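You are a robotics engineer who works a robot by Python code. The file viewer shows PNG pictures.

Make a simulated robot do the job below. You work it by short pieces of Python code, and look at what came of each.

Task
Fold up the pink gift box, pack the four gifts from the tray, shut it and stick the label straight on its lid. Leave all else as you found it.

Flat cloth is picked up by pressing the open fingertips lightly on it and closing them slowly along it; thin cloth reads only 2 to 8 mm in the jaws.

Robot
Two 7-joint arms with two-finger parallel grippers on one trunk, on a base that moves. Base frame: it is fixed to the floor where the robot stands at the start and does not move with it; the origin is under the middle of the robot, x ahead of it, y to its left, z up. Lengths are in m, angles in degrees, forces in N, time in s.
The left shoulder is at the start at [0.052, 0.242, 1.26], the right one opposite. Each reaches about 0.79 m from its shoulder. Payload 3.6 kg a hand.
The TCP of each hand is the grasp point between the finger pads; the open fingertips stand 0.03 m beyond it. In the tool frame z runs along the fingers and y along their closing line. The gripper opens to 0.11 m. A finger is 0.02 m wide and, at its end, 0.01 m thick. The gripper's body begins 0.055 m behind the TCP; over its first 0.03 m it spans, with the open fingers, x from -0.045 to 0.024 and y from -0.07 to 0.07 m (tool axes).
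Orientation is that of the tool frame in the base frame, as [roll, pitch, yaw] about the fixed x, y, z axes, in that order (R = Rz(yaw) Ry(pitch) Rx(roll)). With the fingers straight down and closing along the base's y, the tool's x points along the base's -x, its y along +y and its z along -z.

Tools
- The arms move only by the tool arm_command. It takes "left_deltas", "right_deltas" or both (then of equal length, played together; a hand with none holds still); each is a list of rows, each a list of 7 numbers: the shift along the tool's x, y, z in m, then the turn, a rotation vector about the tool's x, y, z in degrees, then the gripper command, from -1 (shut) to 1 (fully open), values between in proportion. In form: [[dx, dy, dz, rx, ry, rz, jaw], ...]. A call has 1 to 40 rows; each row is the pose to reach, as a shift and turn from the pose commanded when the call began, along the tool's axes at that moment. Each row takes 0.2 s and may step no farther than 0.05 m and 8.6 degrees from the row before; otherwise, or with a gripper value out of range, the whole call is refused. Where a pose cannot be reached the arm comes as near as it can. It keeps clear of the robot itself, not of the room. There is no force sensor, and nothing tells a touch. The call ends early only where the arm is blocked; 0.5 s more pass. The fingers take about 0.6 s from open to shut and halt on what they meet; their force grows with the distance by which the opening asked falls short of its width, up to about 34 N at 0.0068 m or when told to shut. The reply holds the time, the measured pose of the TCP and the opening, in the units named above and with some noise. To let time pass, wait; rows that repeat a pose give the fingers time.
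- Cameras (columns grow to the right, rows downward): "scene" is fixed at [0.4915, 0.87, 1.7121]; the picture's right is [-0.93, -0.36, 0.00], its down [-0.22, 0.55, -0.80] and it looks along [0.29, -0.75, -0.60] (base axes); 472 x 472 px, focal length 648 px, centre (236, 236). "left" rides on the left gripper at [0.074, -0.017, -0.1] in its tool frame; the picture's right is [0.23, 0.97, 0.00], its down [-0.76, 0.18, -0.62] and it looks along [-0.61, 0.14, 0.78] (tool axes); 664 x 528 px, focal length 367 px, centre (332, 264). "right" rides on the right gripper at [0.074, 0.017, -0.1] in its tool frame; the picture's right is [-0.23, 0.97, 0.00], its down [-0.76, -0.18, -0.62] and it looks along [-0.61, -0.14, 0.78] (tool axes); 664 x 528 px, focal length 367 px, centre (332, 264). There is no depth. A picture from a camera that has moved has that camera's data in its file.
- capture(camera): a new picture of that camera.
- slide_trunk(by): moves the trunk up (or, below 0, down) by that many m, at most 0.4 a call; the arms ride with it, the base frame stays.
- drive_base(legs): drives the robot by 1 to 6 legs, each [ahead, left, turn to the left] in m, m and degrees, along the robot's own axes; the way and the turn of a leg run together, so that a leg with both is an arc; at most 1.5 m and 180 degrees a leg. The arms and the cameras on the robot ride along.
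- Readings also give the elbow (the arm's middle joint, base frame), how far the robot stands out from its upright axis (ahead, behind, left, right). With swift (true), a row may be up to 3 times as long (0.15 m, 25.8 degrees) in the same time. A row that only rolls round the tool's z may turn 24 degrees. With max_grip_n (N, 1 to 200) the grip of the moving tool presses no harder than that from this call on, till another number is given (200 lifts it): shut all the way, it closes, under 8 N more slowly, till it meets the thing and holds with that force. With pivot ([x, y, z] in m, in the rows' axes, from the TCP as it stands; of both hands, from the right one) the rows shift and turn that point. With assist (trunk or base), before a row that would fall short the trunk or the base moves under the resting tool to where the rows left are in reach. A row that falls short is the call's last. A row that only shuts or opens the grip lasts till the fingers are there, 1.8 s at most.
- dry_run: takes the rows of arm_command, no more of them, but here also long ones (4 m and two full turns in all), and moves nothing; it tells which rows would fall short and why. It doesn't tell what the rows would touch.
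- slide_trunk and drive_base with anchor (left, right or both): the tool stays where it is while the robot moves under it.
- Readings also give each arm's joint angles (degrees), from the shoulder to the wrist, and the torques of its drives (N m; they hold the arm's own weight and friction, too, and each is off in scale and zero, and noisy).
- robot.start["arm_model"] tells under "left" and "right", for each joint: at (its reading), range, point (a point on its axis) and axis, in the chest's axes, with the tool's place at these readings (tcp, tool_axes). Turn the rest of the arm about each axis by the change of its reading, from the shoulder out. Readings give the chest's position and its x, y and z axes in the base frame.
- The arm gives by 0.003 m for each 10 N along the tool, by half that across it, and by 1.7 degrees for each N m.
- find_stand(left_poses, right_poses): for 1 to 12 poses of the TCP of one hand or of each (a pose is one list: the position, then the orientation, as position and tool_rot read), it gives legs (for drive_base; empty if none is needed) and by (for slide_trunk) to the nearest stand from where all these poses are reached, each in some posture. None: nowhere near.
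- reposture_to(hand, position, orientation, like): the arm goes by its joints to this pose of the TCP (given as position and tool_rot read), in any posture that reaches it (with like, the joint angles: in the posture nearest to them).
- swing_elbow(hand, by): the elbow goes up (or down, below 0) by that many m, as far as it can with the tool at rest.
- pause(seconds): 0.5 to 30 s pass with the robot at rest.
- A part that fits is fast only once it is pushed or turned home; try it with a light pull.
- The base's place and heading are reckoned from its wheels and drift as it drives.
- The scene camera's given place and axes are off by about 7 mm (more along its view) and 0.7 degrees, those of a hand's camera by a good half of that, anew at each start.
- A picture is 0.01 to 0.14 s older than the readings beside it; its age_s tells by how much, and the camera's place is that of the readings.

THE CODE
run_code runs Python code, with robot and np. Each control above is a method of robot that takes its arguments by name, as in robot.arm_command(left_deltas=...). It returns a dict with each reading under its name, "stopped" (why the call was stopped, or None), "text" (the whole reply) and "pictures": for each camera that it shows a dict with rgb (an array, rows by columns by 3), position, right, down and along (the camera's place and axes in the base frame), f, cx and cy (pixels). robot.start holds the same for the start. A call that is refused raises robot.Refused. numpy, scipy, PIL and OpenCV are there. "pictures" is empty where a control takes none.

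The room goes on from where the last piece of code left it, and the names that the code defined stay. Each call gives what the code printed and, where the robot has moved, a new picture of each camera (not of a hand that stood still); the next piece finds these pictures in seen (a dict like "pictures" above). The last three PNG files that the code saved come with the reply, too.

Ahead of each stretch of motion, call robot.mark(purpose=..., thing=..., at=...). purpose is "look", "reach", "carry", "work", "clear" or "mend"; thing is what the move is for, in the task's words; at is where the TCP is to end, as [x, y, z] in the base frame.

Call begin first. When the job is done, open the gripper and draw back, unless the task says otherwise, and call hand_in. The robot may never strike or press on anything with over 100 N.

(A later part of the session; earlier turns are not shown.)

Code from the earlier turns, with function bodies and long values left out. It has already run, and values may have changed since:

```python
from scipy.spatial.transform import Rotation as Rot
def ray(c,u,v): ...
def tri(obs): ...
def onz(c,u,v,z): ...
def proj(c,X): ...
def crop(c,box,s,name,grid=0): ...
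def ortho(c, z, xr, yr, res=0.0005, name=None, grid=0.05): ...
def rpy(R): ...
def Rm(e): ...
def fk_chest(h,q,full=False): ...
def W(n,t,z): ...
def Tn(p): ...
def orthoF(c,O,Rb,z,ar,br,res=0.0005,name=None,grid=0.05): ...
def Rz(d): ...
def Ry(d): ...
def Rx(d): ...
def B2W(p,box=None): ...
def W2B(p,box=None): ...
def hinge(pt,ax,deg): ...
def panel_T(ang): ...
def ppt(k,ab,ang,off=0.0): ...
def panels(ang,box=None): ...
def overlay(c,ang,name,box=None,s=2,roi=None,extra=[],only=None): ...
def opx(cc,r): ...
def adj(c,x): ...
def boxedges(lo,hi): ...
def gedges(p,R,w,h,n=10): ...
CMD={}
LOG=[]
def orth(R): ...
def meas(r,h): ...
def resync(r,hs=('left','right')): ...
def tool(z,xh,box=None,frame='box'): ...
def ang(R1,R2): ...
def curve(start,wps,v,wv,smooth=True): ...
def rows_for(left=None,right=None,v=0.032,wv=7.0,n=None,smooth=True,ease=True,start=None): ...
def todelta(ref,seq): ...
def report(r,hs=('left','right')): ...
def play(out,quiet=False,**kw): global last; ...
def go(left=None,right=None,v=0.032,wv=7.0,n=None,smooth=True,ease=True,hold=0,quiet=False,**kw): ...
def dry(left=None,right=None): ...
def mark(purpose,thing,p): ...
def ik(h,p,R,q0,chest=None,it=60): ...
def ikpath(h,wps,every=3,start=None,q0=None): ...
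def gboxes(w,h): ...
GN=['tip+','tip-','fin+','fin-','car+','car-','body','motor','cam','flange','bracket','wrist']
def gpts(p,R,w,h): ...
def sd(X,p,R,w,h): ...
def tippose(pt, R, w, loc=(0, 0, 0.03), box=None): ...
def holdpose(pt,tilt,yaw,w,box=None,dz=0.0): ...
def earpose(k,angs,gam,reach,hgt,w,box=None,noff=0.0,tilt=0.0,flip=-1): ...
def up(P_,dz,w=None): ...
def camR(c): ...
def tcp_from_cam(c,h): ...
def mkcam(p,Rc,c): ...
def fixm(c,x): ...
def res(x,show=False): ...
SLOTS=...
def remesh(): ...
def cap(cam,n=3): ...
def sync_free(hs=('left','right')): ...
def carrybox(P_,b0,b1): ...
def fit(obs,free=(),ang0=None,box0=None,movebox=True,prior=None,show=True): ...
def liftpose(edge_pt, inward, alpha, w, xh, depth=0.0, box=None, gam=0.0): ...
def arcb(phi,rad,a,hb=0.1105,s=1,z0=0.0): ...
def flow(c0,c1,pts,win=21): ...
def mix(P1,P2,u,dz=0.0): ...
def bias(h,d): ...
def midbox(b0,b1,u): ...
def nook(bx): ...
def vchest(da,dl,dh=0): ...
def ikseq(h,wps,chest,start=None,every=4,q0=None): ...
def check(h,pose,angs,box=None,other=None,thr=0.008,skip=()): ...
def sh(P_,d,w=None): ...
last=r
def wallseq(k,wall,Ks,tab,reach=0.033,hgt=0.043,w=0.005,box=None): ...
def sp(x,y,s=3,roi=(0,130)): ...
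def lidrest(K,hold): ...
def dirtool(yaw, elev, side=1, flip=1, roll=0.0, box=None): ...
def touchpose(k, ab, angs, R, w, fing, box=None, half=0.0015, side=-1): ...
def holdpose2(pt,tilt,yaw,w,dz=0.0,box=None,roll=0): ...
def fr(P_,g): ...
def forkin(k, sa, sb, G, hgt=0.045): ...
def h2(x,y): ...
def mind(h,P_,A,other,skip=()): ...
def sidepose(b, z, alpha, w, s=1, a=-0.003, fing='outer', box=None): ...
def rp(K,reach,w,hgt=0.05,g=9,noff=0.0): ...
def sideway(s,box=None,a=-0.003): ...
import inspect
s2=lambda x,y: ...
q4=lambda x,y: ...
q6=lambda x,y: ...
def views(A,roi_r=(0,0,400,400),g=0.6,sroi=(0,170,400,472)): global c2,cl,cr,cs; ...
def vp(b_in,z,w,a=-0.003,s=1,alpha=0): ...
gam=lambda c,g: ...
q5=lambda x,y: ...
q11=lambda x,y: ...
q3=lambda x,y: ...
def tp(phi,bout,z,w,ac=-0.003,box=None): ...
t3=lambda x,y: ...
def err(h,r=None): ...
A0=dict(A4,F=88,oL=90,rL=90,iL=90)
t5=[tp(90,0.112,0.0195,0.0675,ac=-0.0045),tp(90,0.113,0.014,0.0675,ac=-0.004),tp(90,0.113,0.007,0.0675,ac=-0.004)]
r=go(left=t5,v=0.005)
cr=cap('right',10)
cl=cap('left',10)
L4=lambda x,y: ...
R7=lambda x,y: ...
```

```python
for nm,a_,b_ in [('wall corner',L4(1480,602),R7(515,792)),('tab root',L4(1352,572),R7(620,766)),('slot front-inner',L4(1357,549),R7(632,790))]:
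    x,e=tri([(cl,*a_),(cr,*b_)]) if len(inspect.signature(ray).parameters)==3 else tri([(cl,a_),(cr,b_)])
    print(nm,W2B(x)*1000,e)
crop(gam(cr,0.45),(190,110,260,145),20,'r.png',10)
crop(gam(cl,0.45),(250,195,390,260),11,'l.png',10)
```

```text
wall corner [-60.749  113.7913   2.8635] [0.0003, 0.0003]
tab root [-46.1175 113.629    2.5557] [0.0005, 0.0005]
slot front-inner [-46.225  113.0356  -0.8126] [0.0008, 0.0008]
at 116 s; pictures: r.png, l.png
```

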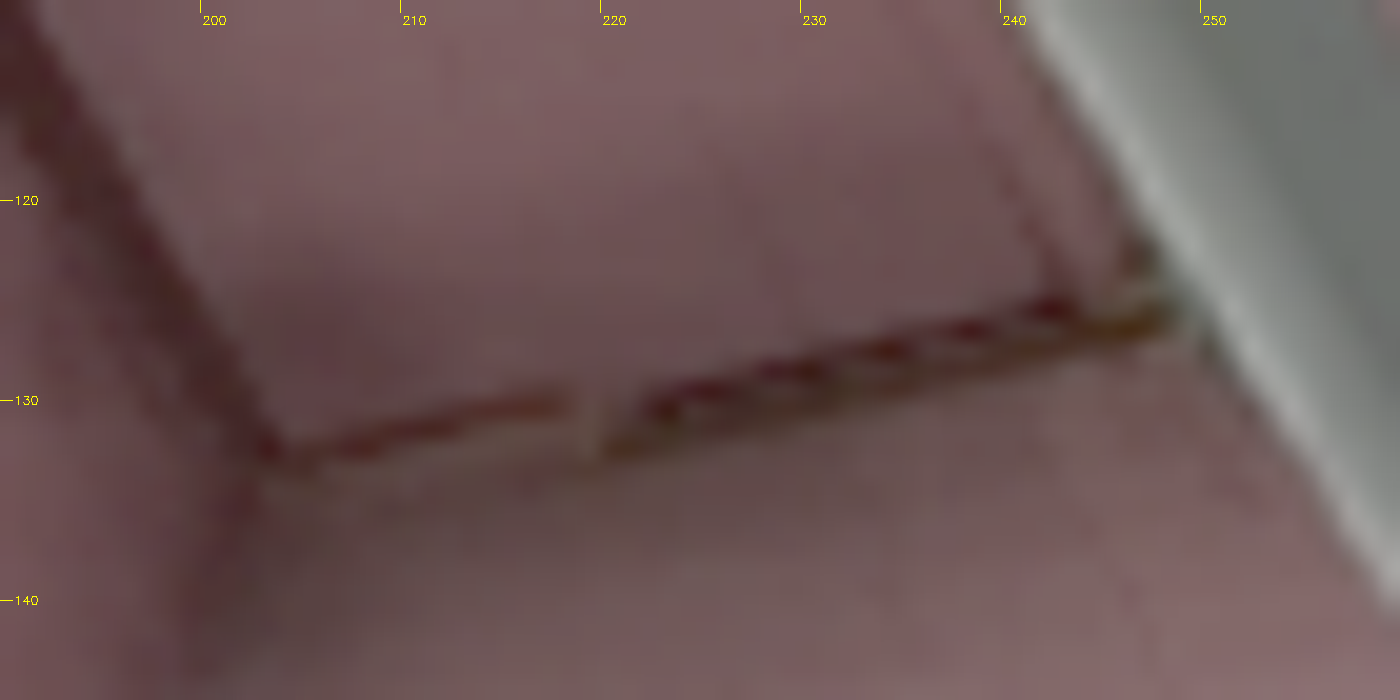

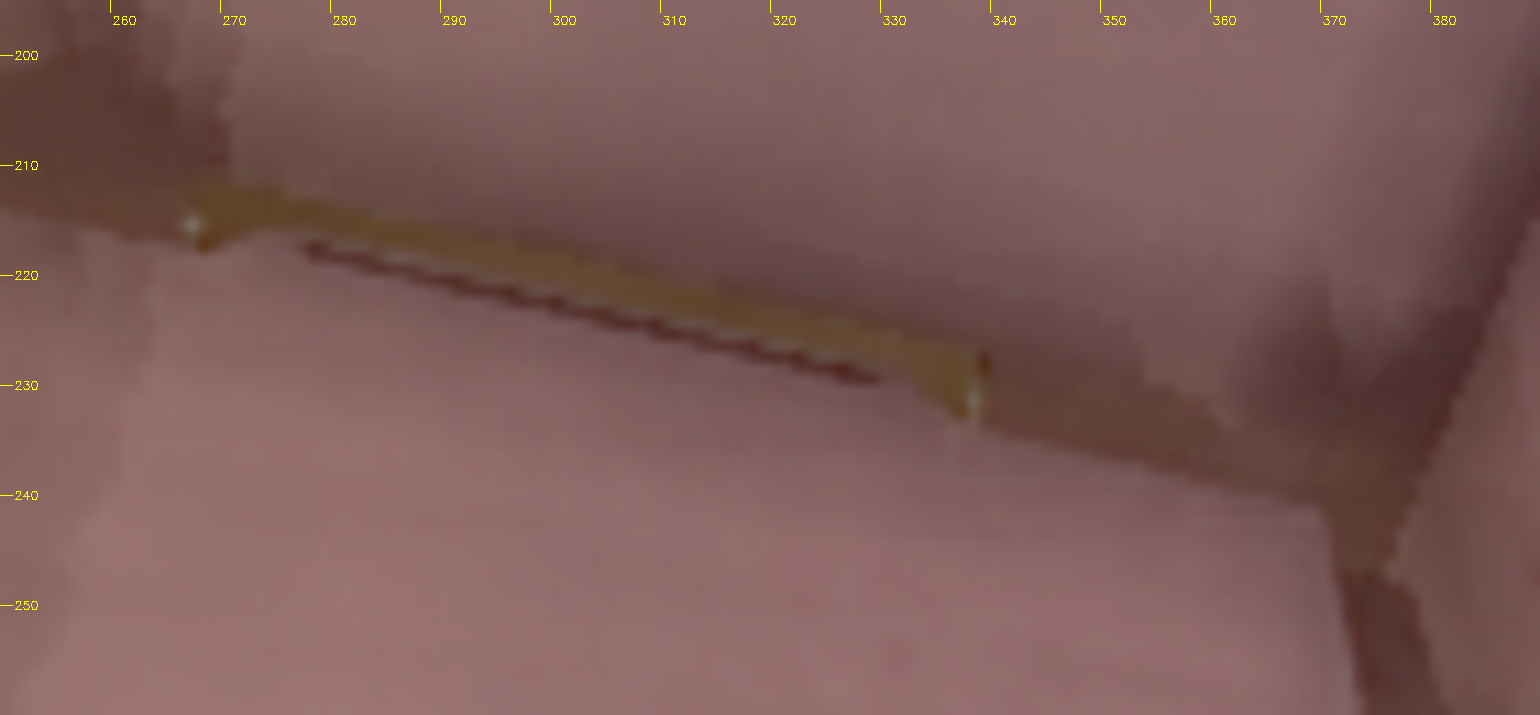

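```python
obs=[(cl,'base',(-0.0535,0.1048),(250+987/11,195+352/11)),(cl,'base',(-0.0225,0.1048),(250+200/11,195+185/11)),(cl,'base',(0.0535,0.1048),L4(263,297)),(cl,'base',(0.0225,0.1048),L4(600,375)),
(cr,'base',(-0.0535,0.1048),R7(632,790))]
print(SLOTS)
cs=cap('scene',4)
B5,A5=fit(obs+[(cs,'iR',(-0.0664,-0.2755),(341.5,324.5)),],ang0=A0)
_=overlay(cs,A5,'s.png',B5,3,(0,170,400,472));_=overlay(gam(cr,0.6),A5,'r.png',B5,3,(0,0,400,400));_=overlay(gam(cl,0.6),A5,'l.png',B5,2)
print(W2B(meas(last,'left')[0],B5),W2B(meas(last,'right')[0],B5))
print(GN);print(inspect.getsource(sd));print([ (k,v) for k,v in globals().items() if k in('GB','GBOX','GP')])
```

```text
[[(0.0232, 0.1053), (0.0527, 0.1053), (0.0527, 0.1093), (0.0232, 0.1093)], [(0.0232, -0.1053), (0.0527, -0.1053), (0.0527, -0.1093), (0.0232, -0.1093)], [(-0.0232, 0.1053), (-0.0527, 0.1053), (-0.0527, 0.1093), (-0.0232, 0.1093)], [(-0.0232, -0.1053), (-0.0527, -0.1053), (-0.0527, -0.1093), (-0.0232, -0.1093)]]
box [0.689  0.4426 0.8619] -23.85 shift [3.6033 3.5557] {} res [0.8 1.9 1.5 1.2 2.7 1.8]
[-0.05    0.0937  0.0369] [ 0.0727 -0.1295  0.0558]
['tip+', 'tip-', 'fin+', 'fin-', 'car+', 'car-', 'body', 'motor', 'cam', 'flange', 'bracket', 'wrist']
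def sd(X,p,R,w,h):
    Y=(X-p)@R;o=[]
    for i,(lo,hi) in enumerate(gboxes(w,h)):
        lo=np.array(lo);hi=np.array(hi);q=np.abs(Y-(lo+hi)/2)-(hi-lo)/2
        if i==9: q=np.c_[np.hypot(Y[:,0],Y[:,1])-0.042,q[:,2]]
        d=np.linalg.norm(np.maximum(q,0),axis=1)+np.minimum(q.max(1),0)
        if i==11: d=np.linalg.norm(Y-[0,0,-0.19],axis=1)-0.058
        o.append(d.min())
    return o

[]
at 116 s; pictures: s.png, r.png, l.png
```

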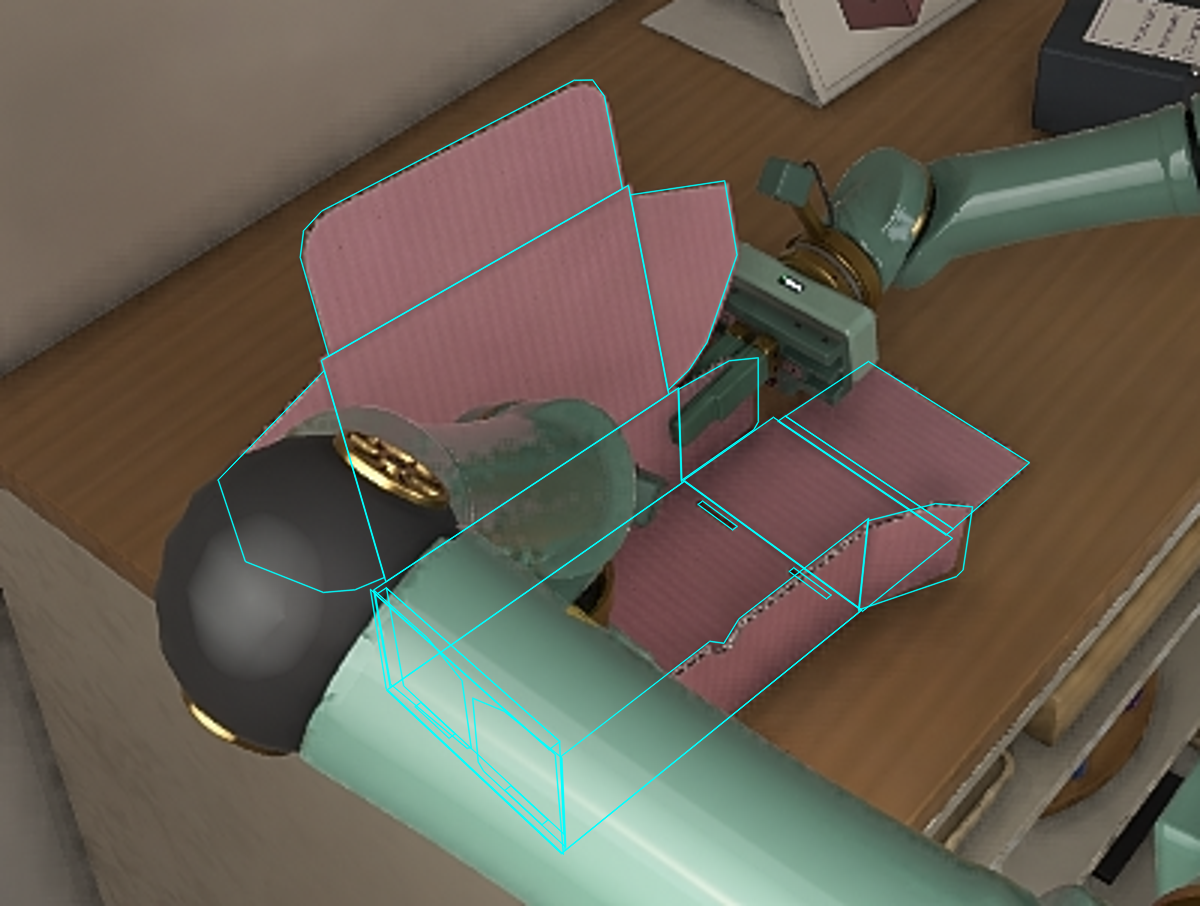

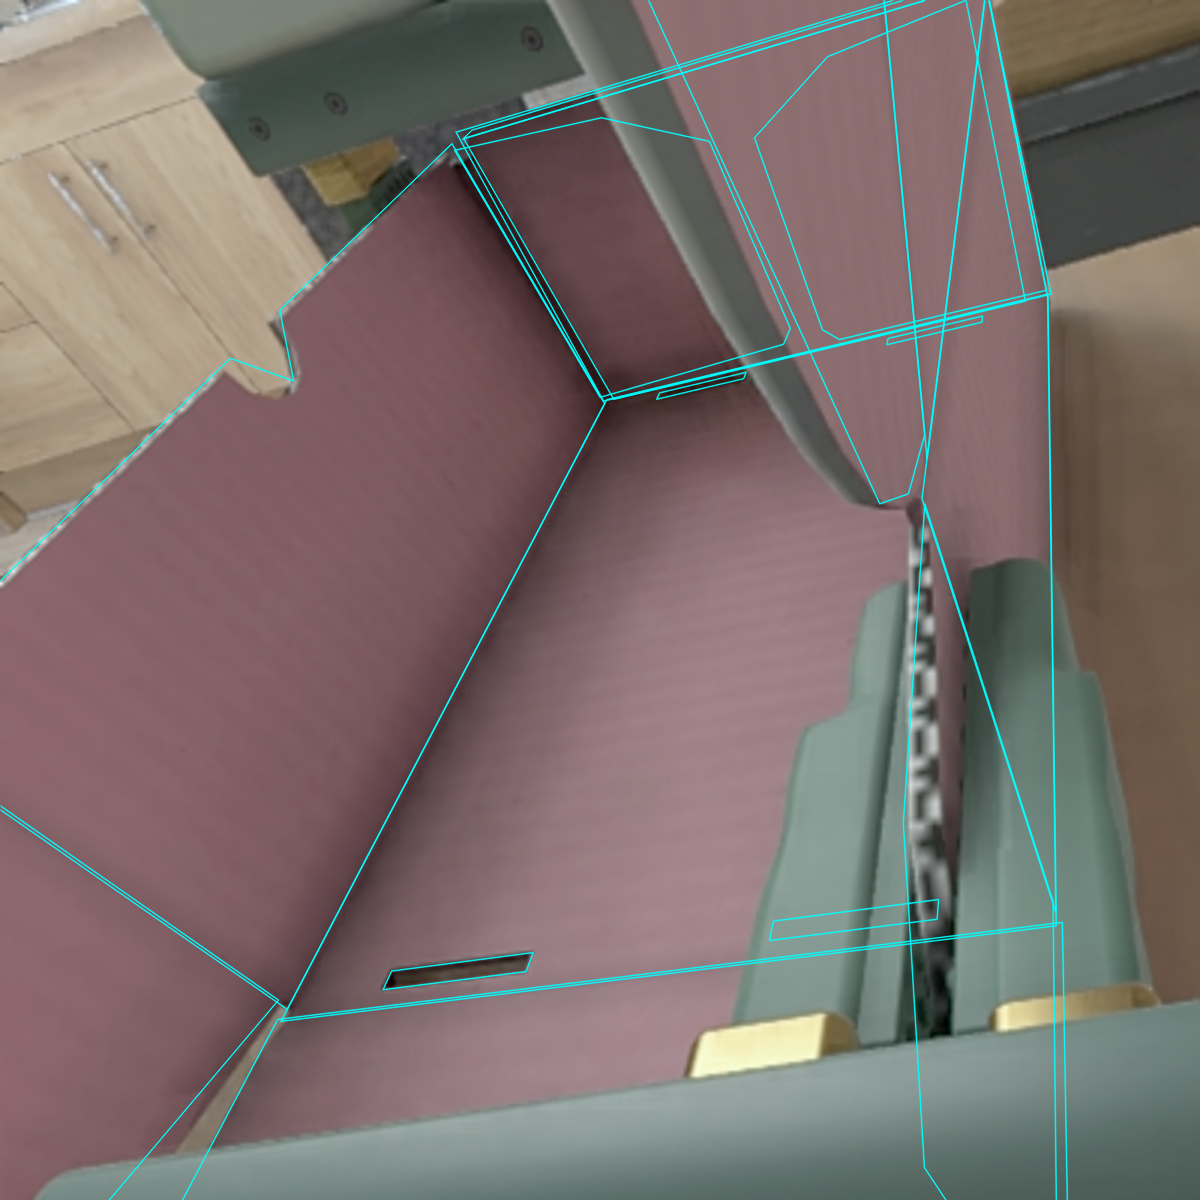

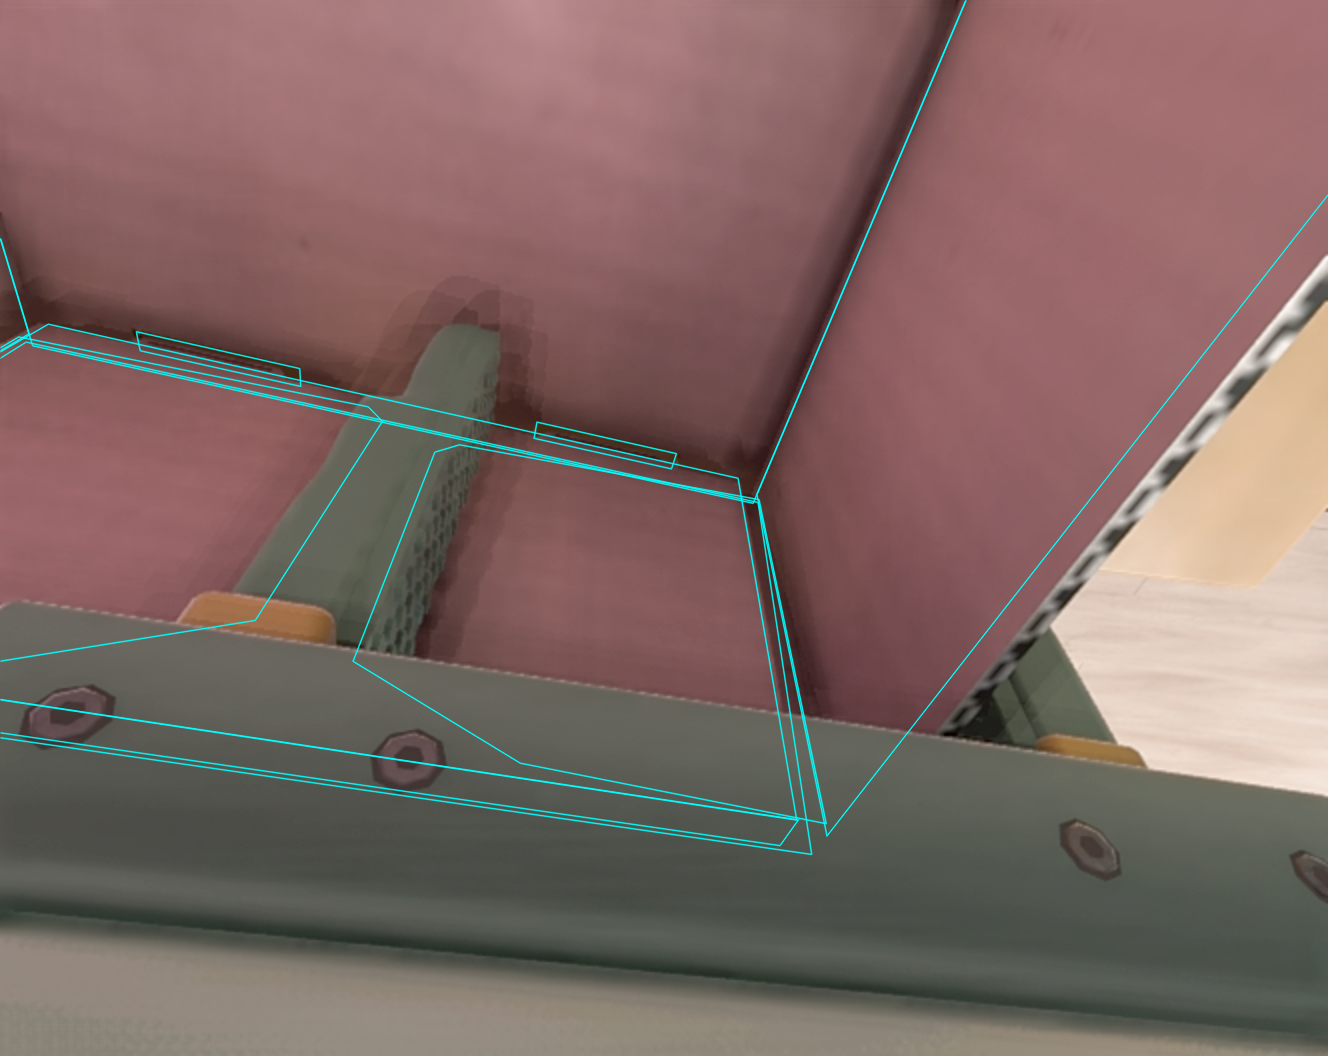

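```python
BOX=B5
def pp(th,w,ztip,bc,aF=-0.0755):
    t=np.radians(th);z=np.array([-np.sin(t),0,-np.cos(t)]);y=np.array([-np.cos(t),0,np.sin(t)])
    p=np.array([aF,bc,0.077])-w/2*y
    low=p+(-w/2-0.01)*y+0.03*z
    p=p+z*(low[2]-ztip)/np.cos(t)
    return (B2W(p),tool(z,(0,-1,0)),w)
bc=W2B(CMD['left'][0])[1]-0.001;print(bc)
t6=[pp(2,0.058,0.011,bc,-0.078),pp(10,0.044,0.019,bc),pp(18,0.032,0.022,bc),pp(18,0.032,0.011,bc)]
dry(left=t6+[pp(18,0.032,0.004,bc)])
Ak=dict(A5,F=89,eFL=90,eKL=90,oL=90,rL=65,iL=115)
for k in t6: print(W2B(k[0]).round(3),check('left',k,Ak,other=CMD['right'],thr=0.006))
```

```text
0.09545959035672465
every row is in reach
[-0.05   0.095  0.042] fin+/F 4, tip-/eFL 5, fin+/eFL 6, fin-/eFL 4, car-/oL 5, fin-/rL 0, car-/rL 2, tip-/iL 1, fin-/iL 0, car-/iL 2
[-0.057  0.095  0.054] fin+/F 1, tip-/eFL 5, fin+/eFL 4, fin-/eFL 4, fin+/rL 6, fin-/rL 0, tip-/iL 1, fin+/iL 6, fin-/iL 0
[-0.065  0.095  0.059] fin+/F 1, tip-/eFL 5, fin+/eFL 4, fin-/eFL 4, fin+/rL 5, fin-/rL 0, tip-/iL 1, fin+/iL 5, fin-/iL 0
[-0.068  0.095  0.048] fin+/F 1, tip-/eFL 5, fin+/eFL 4, fin-/eFL 4, car-/oL 4, body/oL -1, fin+/rL 5, fin-/rL 0, car-/rL -3, body/rL -3, tip-/iL 1, fin+/iL 5, fin-/iL 0, car-/iL -3, body/iL -3
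at 116 s; pictures: scene
```

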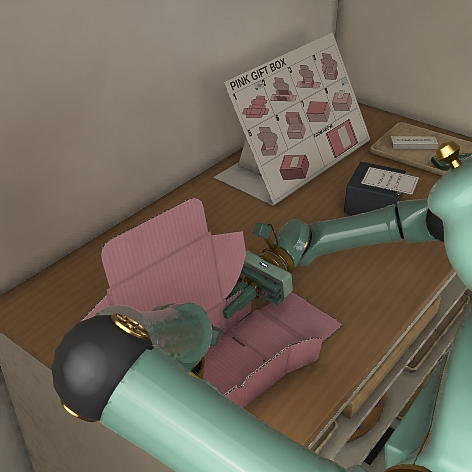

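```python
mark('work','tabs of the left wall of the pink gift box',t6[-1][0])
t6[-1]=t6[-1]+(0.005,)
r=go(left=t6,v=0.009,wv=5)
print([l for l in r['text'].split('\n') if not l.startswith(('left','right','chest','trunk','robot','stands'))])
cr=cap('right',10);cl=cap('left',10)
crop(gam(cl,0.5),(0,60,440,320),3,'l.png',20)
crop(gam(cr,0.5),(100,0,290,160),6,'r.png',20)
```

```text
t 117.7 rows 8
left box [-0.0671  0.0938  0.0487] err(box) [ 1.1 -1.7  1.1] rot 0.1 w 0.0327 q [118.5, 15.1, -130.4, 91.0, 150.0, -80.2, 159.7] tq [16.53, 1.39, 3.75, -2.57, -0.2, -0.3, -0.04]
right box [ 0.0744 -0.1311  0.0553] err(box) [1.1 2.1 0.6] rot 0.7 w 0.0026 q [72.7, 43.2, -85.6, 71.1, -28.9, 64.4, -125.1] tq [14.02, 3.08, 5.57, -0.25, 0.75, 0.57, 0.3]
['time_s: 117.7']
at 118 s; pictures: scene, right, left, l.png, r.png
```

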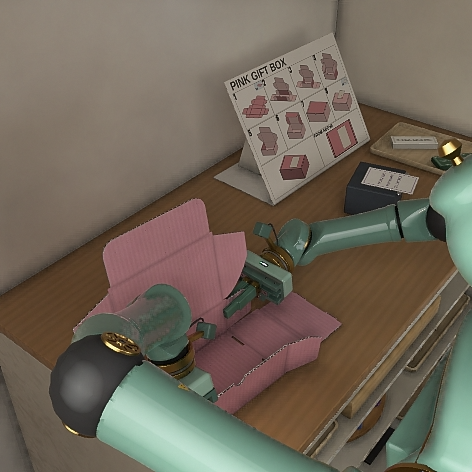

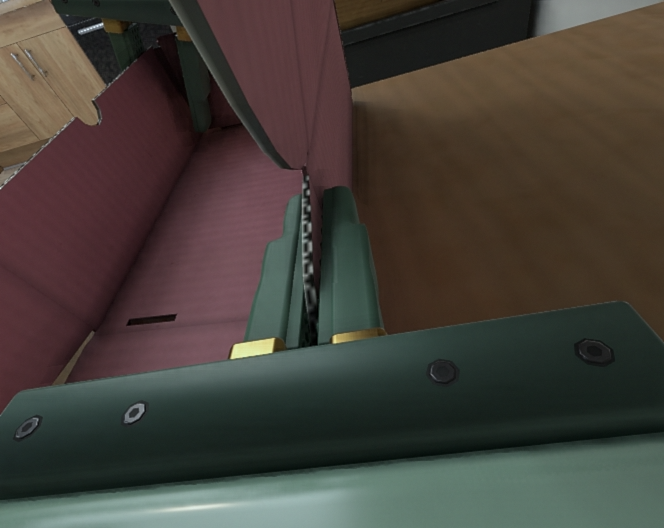

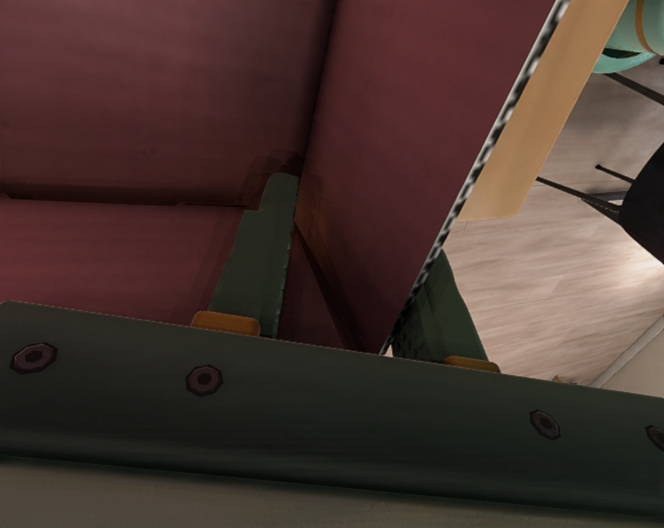

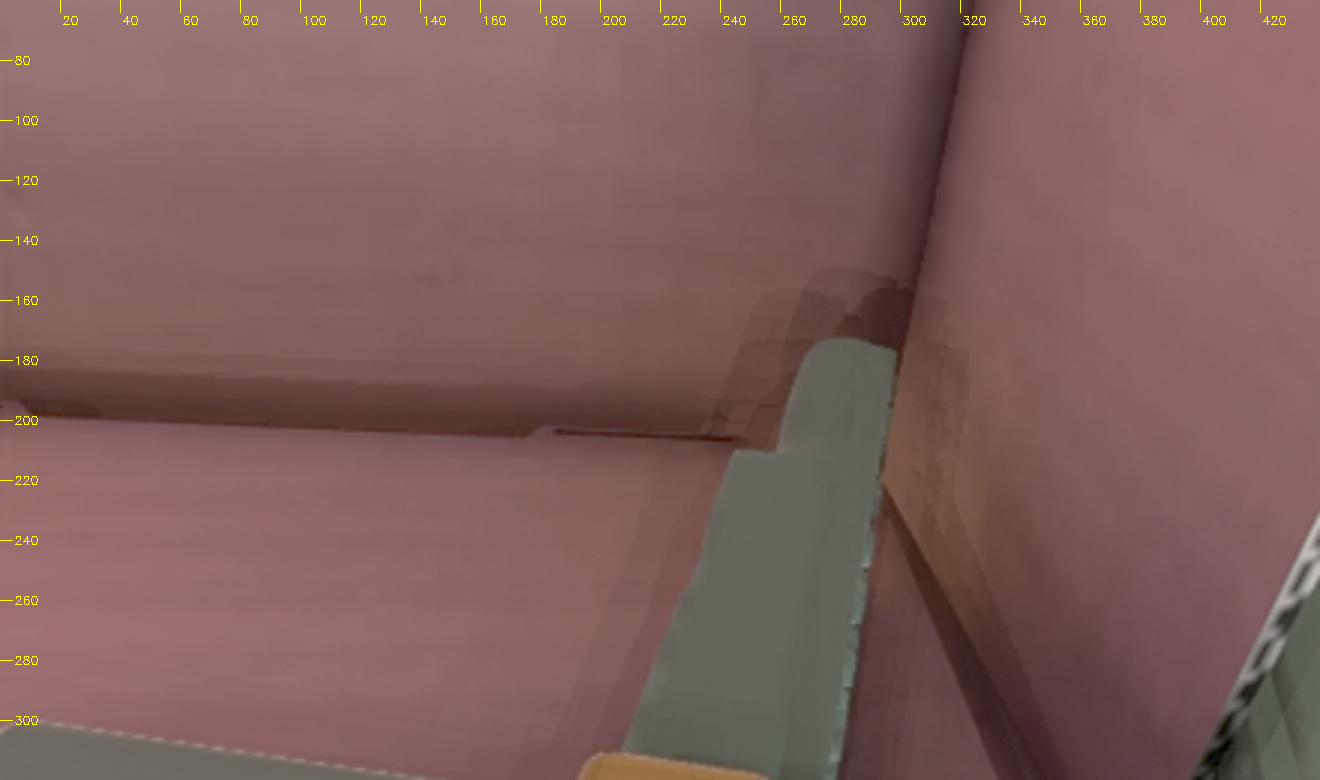

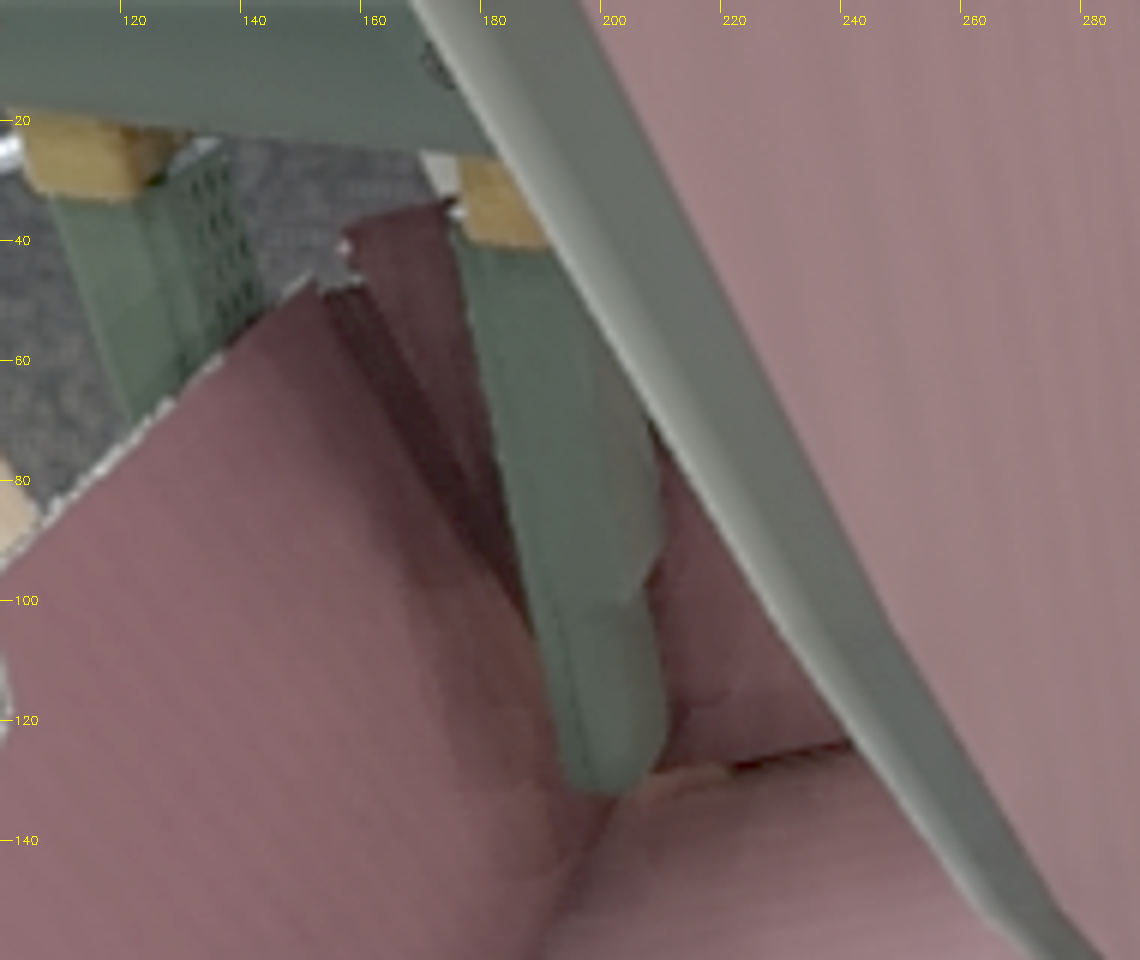

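```python
cs=cap('scene',4)
crop(gam(cr,0.6),(40,280,220,400),6,'r2.png',20)
L3=lambda x,y:(x/3,60+y/3);R6=lambda x,y:(100+x/6,y/6)
obs=[(cr,'base',(-0.038,-0.1073),(152,319.5)),(cr,'base',(-0.0725,-0.1125),(94,331)),(cr,'F',(-0.1505,0.111),R6(315,277),0),(cr,'F',(-0.1505,0.0105),(94,100),0),(cr,'F',(-0.1505,-0.0105),(75,118),0),
(cl,'F',(-0.1505,0.111),(381,354),0),(cl,'iL',(-0.0215,0.2755),L3(528,437),-0.0015),(cl,'iL',(0.0215,0.2755),L3(35,416),-0.0015),(cr,'iL',(-0.0535,0.2755),R6(722,764),-0.0015),(cr,'iL',(-0.0688,0.199),R6(345,232),-0.0015),
(cs,'iR',(-0.0664,-0.2755),(341.7,325.5)),(cs,'base',(0.038,-0.1073),(236,340))]
B6,A6=fit(obs,free=('F','oL','rL','iL'),ang0=dict(A5,rL=65,iL=113))
_=overlay(gam(cr,0.6),A6,'r.png',B6,3,(0,0,400,400));_=overlay(gam(cl,0.6),A6,'l.png',B6,2)
print(W2B(meas(last,'left')[0],B6),W2B(meas(last,'right')[0],B6))
print([(ppt(k,x,A6)*1000).round(1) for k,x in[('oL',(0,0.1922)),('iL',(0,0.199)),('iL',(0,0.2755))]])
```

```text
box [0.6931 0.4406 0.8619] -24.43 shift [ 3.3499 -3.1181] {'F': 84.9, 'oL': 89.6, 'rL': 44.4, 'iL': 131.8} res [ 4.1  6.6  1.9  3.8  1.4 10.9  7.7  4.9  3.6  2.4  2.5  2.6]
[-0.0724  0.0946  0.0487] [ 0.0714 -0.1289  0.0553]
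[array([  0. , 113.6,  79.2]), array([  0. , 108.8,  84.1]), array([  0. , 103.2,   7.8])]
at 118 s; pictures: r2.png, r.png, l.png
```

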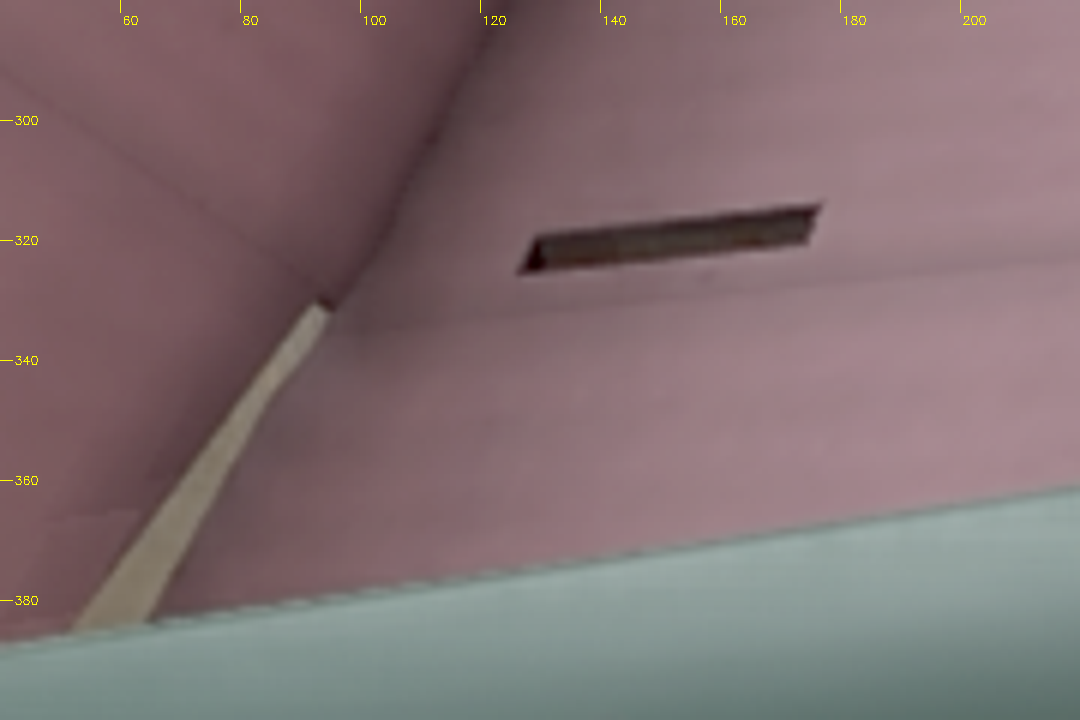

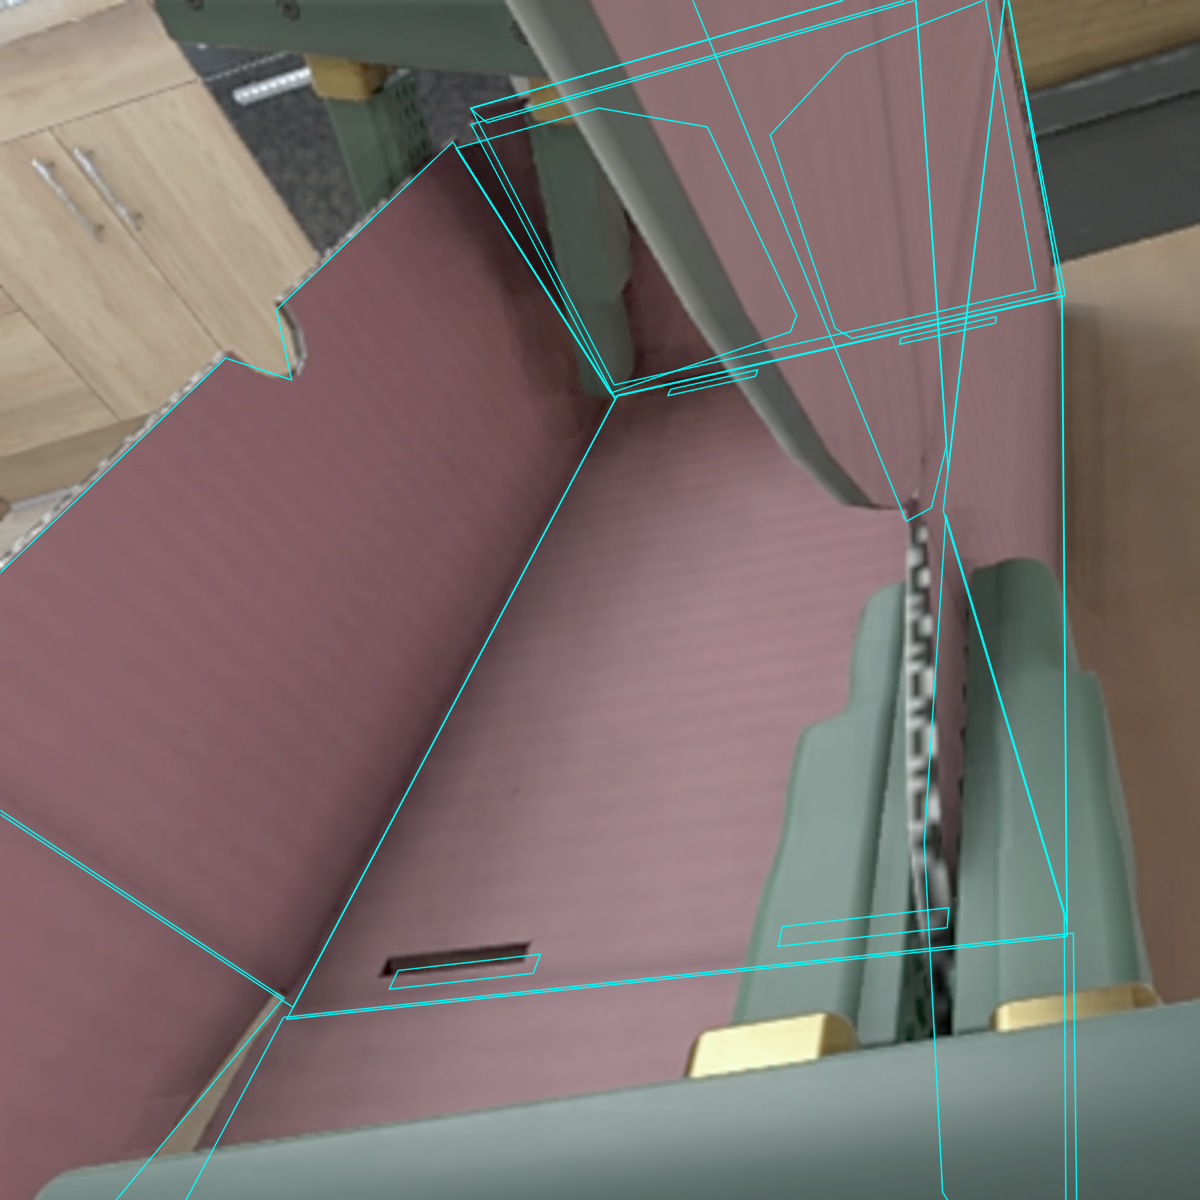

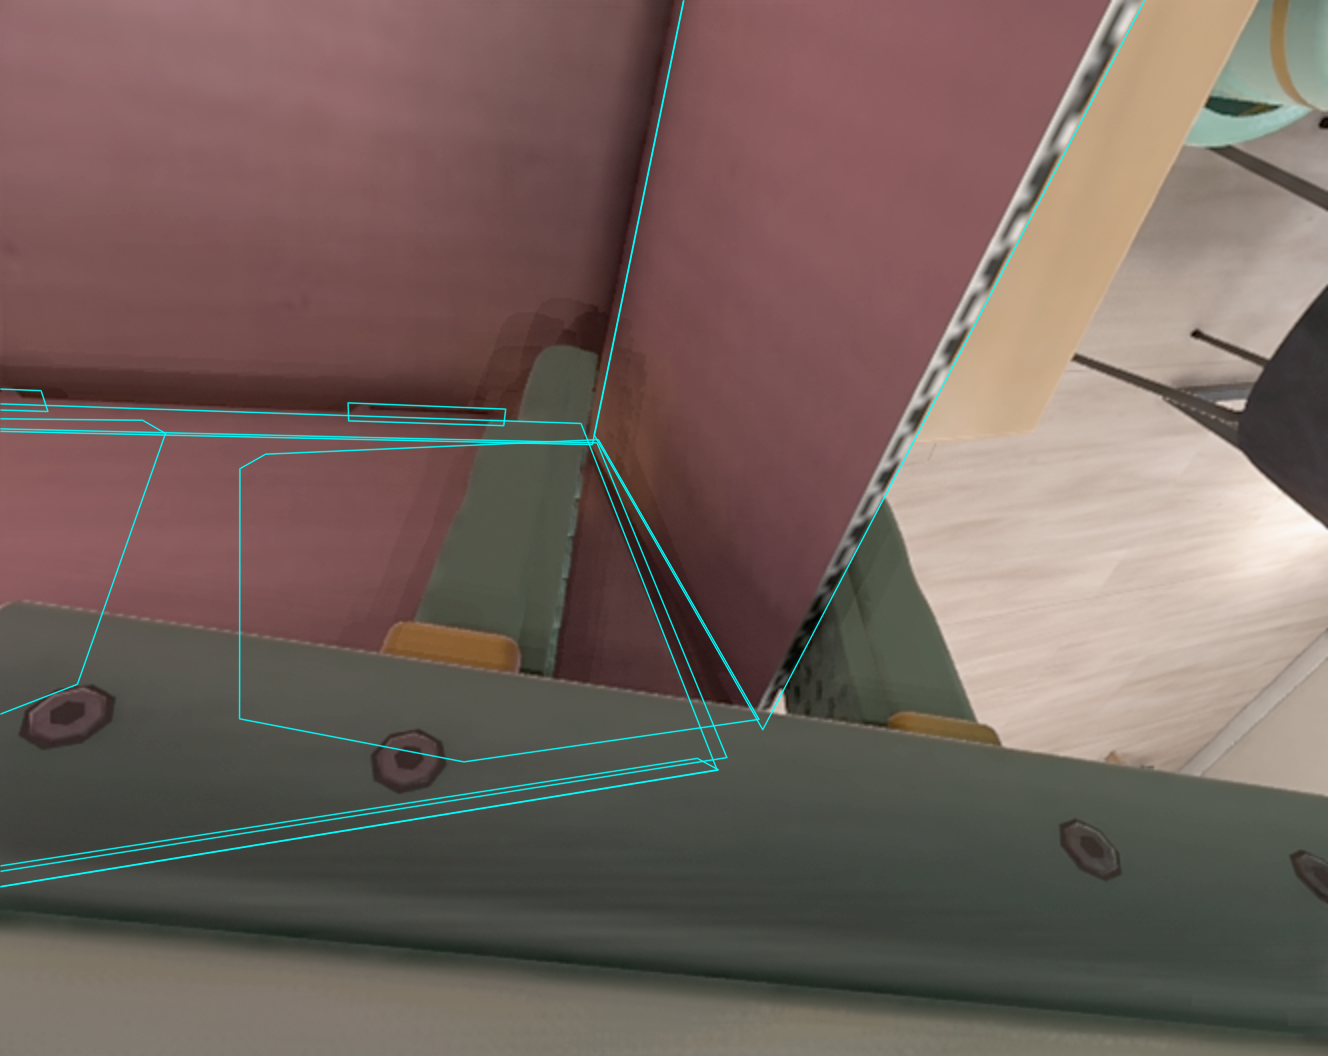

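```python
def rotabout(P_,axis,deg,pt,d=(0,0,0),w=None):
    Rb=Rz(BOX['yaw']);Q=Rot.from_rotvec(Rb@np.array(axis,float)*np.radians(deg)).as_matrix();c=B2W(pt)
    return (c+Q@(P_[0]-c)+Rb@np.array(d,float),Q@P_[1],P_[2] if w is None else w)
c0=CMD['left']
t7=[rotabout(c0,(1,0,0),2.0,(0,0.108,0.083),(0.002,0.0015,-0.001)),rotabout(c0,(1,0,0),2.5,(0,0.108,0.083),(0.003,0.002,-0.005))]
for k in t7: print(W2B(k[0]+k[1]@np.array([-0.01,-0.021,0.03])))
mark('work','tabs of the left wall of the pink gift box',t7[-1][0])
r=go(left=t7,n=4)
print([l for l in r['text'].split('\n') if not l.startswith(('left','right','chest','trunk','robot','stands'))])
cr=cap('right',10);cl=cap('left',10)
crop(gam(cl,0.5),(0,60,440,320),3,'l.png',20)
crop(gam(cr,0.5),(100,0,290,160),6,'r.png',20)
```

```text
[-0.0555  0.1094  0.0115]
[-0.0545  0.1105  0.0075]
t 118.9 rows 4
left box [-0.0656  0.0955  0.0453] err(box) [-0.4 -3.6  3.2] rot 0.8 w 0.0330 q [118.7, 13.7, -131.5, 90.4, 148.9, -80.4, 161.1] tq [13.68, 1.4, 2.19, -2.74, -0.63, 0.06, -0.08]
right box [ 0.0739 -0.1311  0.0553] err(box) [0.7 2.1 0.6] rot 0.8 w 0.0027 q [72.6, 43.1, -85.6, 71.0, -28.8, 64.3, -125.0] tq [14.72, 3.37, 5.41, 0.37, 0.49, 0.66, 0.26]
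['time_s: 118.9']
at 119 s; pictures: scene, left, l.png, r.png
```

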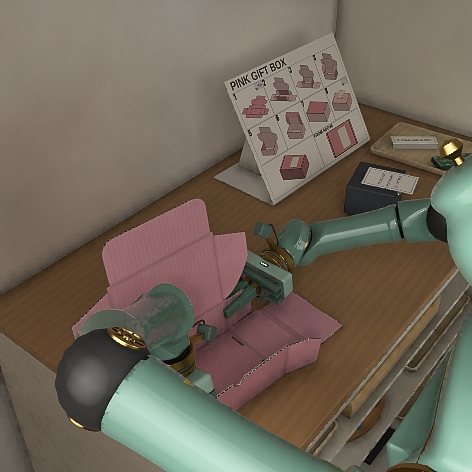

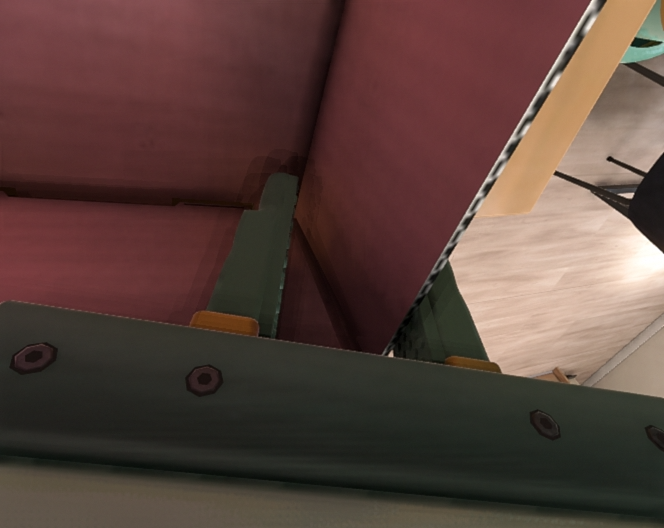

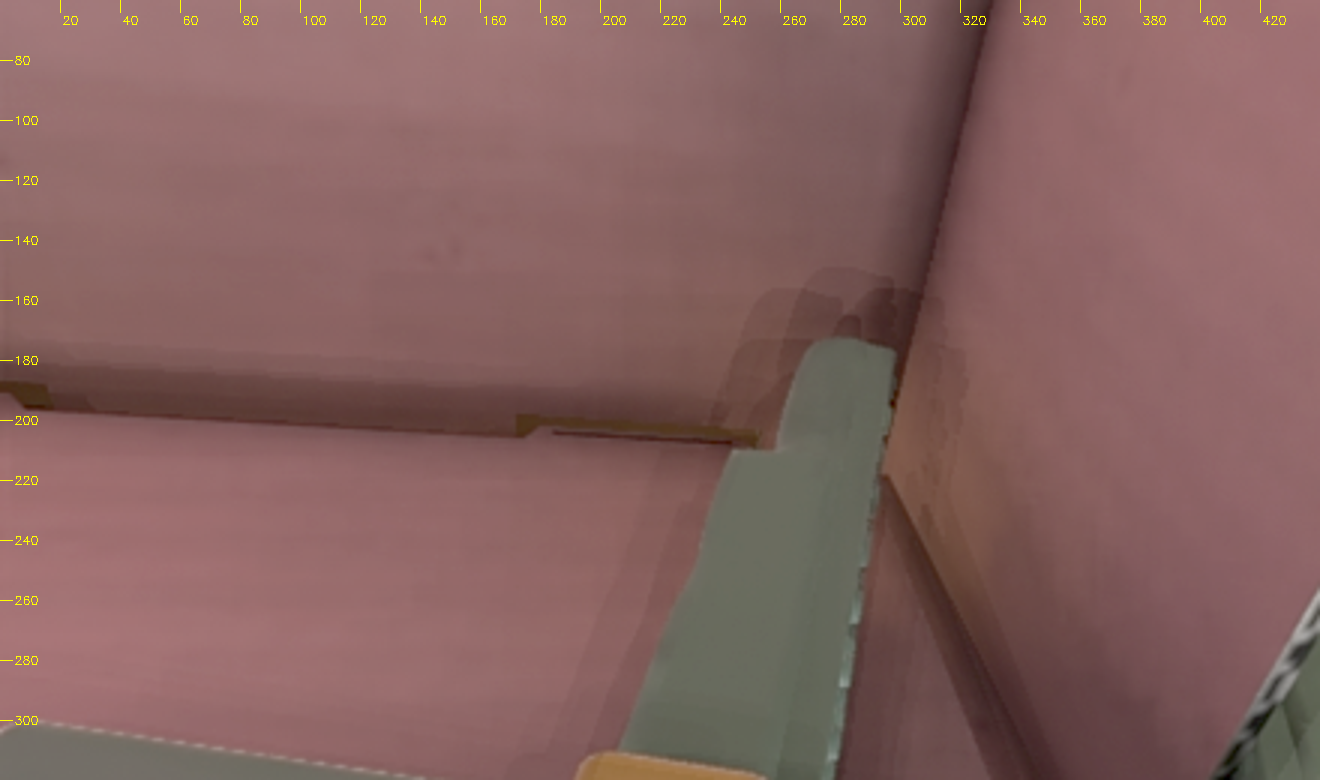

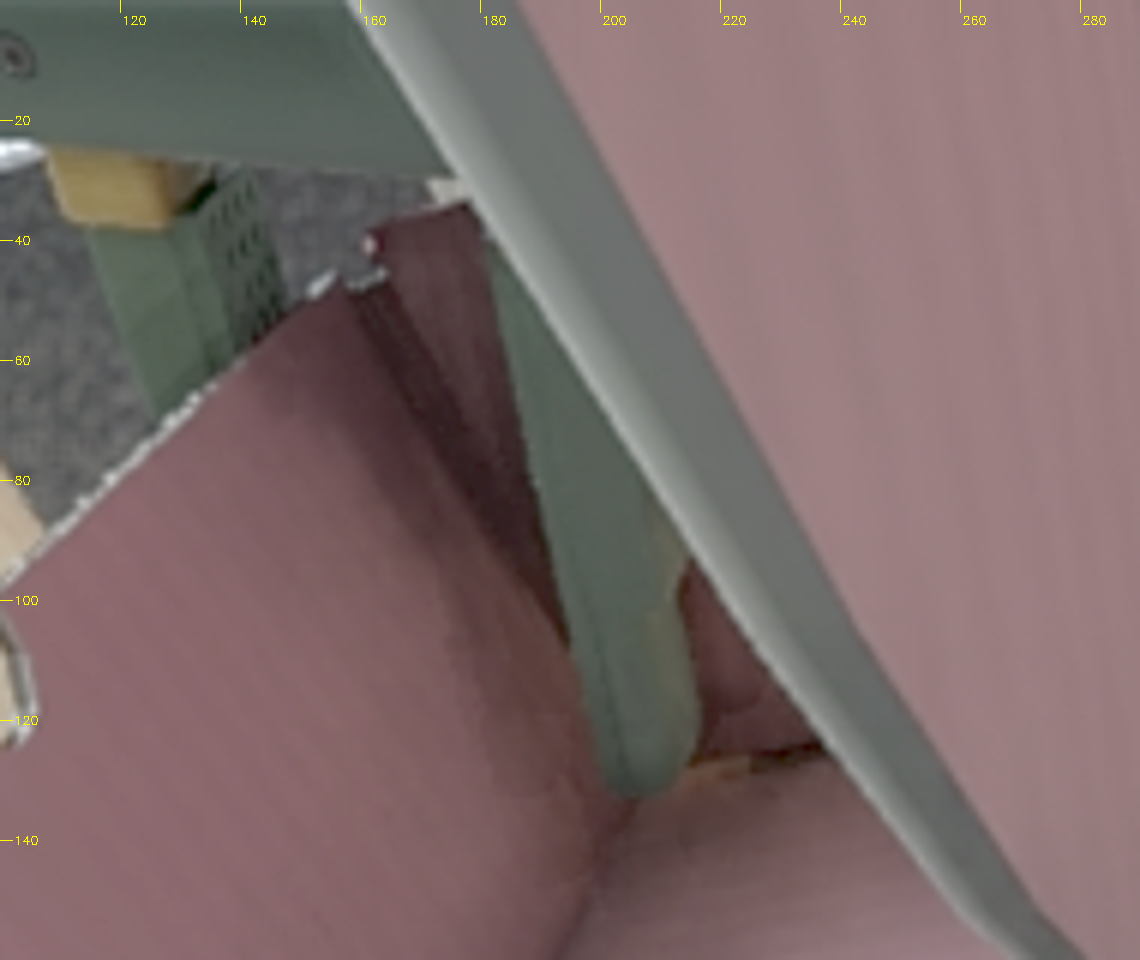

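```python
r=go(left=[sh(CMD['left'],(0,0,-0.005))],n=3)
print([l for l in r['text'].split('\n') if not l.startswith(('left','right','chest','trunk','robot','stands'))])
cr=cap('right',10);cl=cap('left',10)
crop(gam(cl,0.5),(0,60,440,320),3,'l.png',20)
crop(gam(cr,0.5),(100,0,290,160),6,'r.png',20)
```

```text
t 119.8 rows 3
left box [-0.0656  0.0971  0.0419] err(box) [-0.4 -2.   4.8] rot 1.7 w 0.0324 q [118.6, 13.6, -131.7, 90.9, 147.5, -79.3, 161.5] tq [12.7, 0.42, 1.82, -3.07, -0.53, 0.11, -0.16]
right box [ 0.0741 -0.1313  0.0553] err(box) [0.9 1.9 0.6] rot 0.5 w 0.0027 q [72.6, 43.1, -85.6, 70.9, -28.7, 64.4, -124.7] tq [14.99, 3.7, 5.12, 0.81, 0.25, 0.61, 0.07]
['time_s: 119.8']
at 120 s; pictures: scene, right, left, l.png, r.png
```

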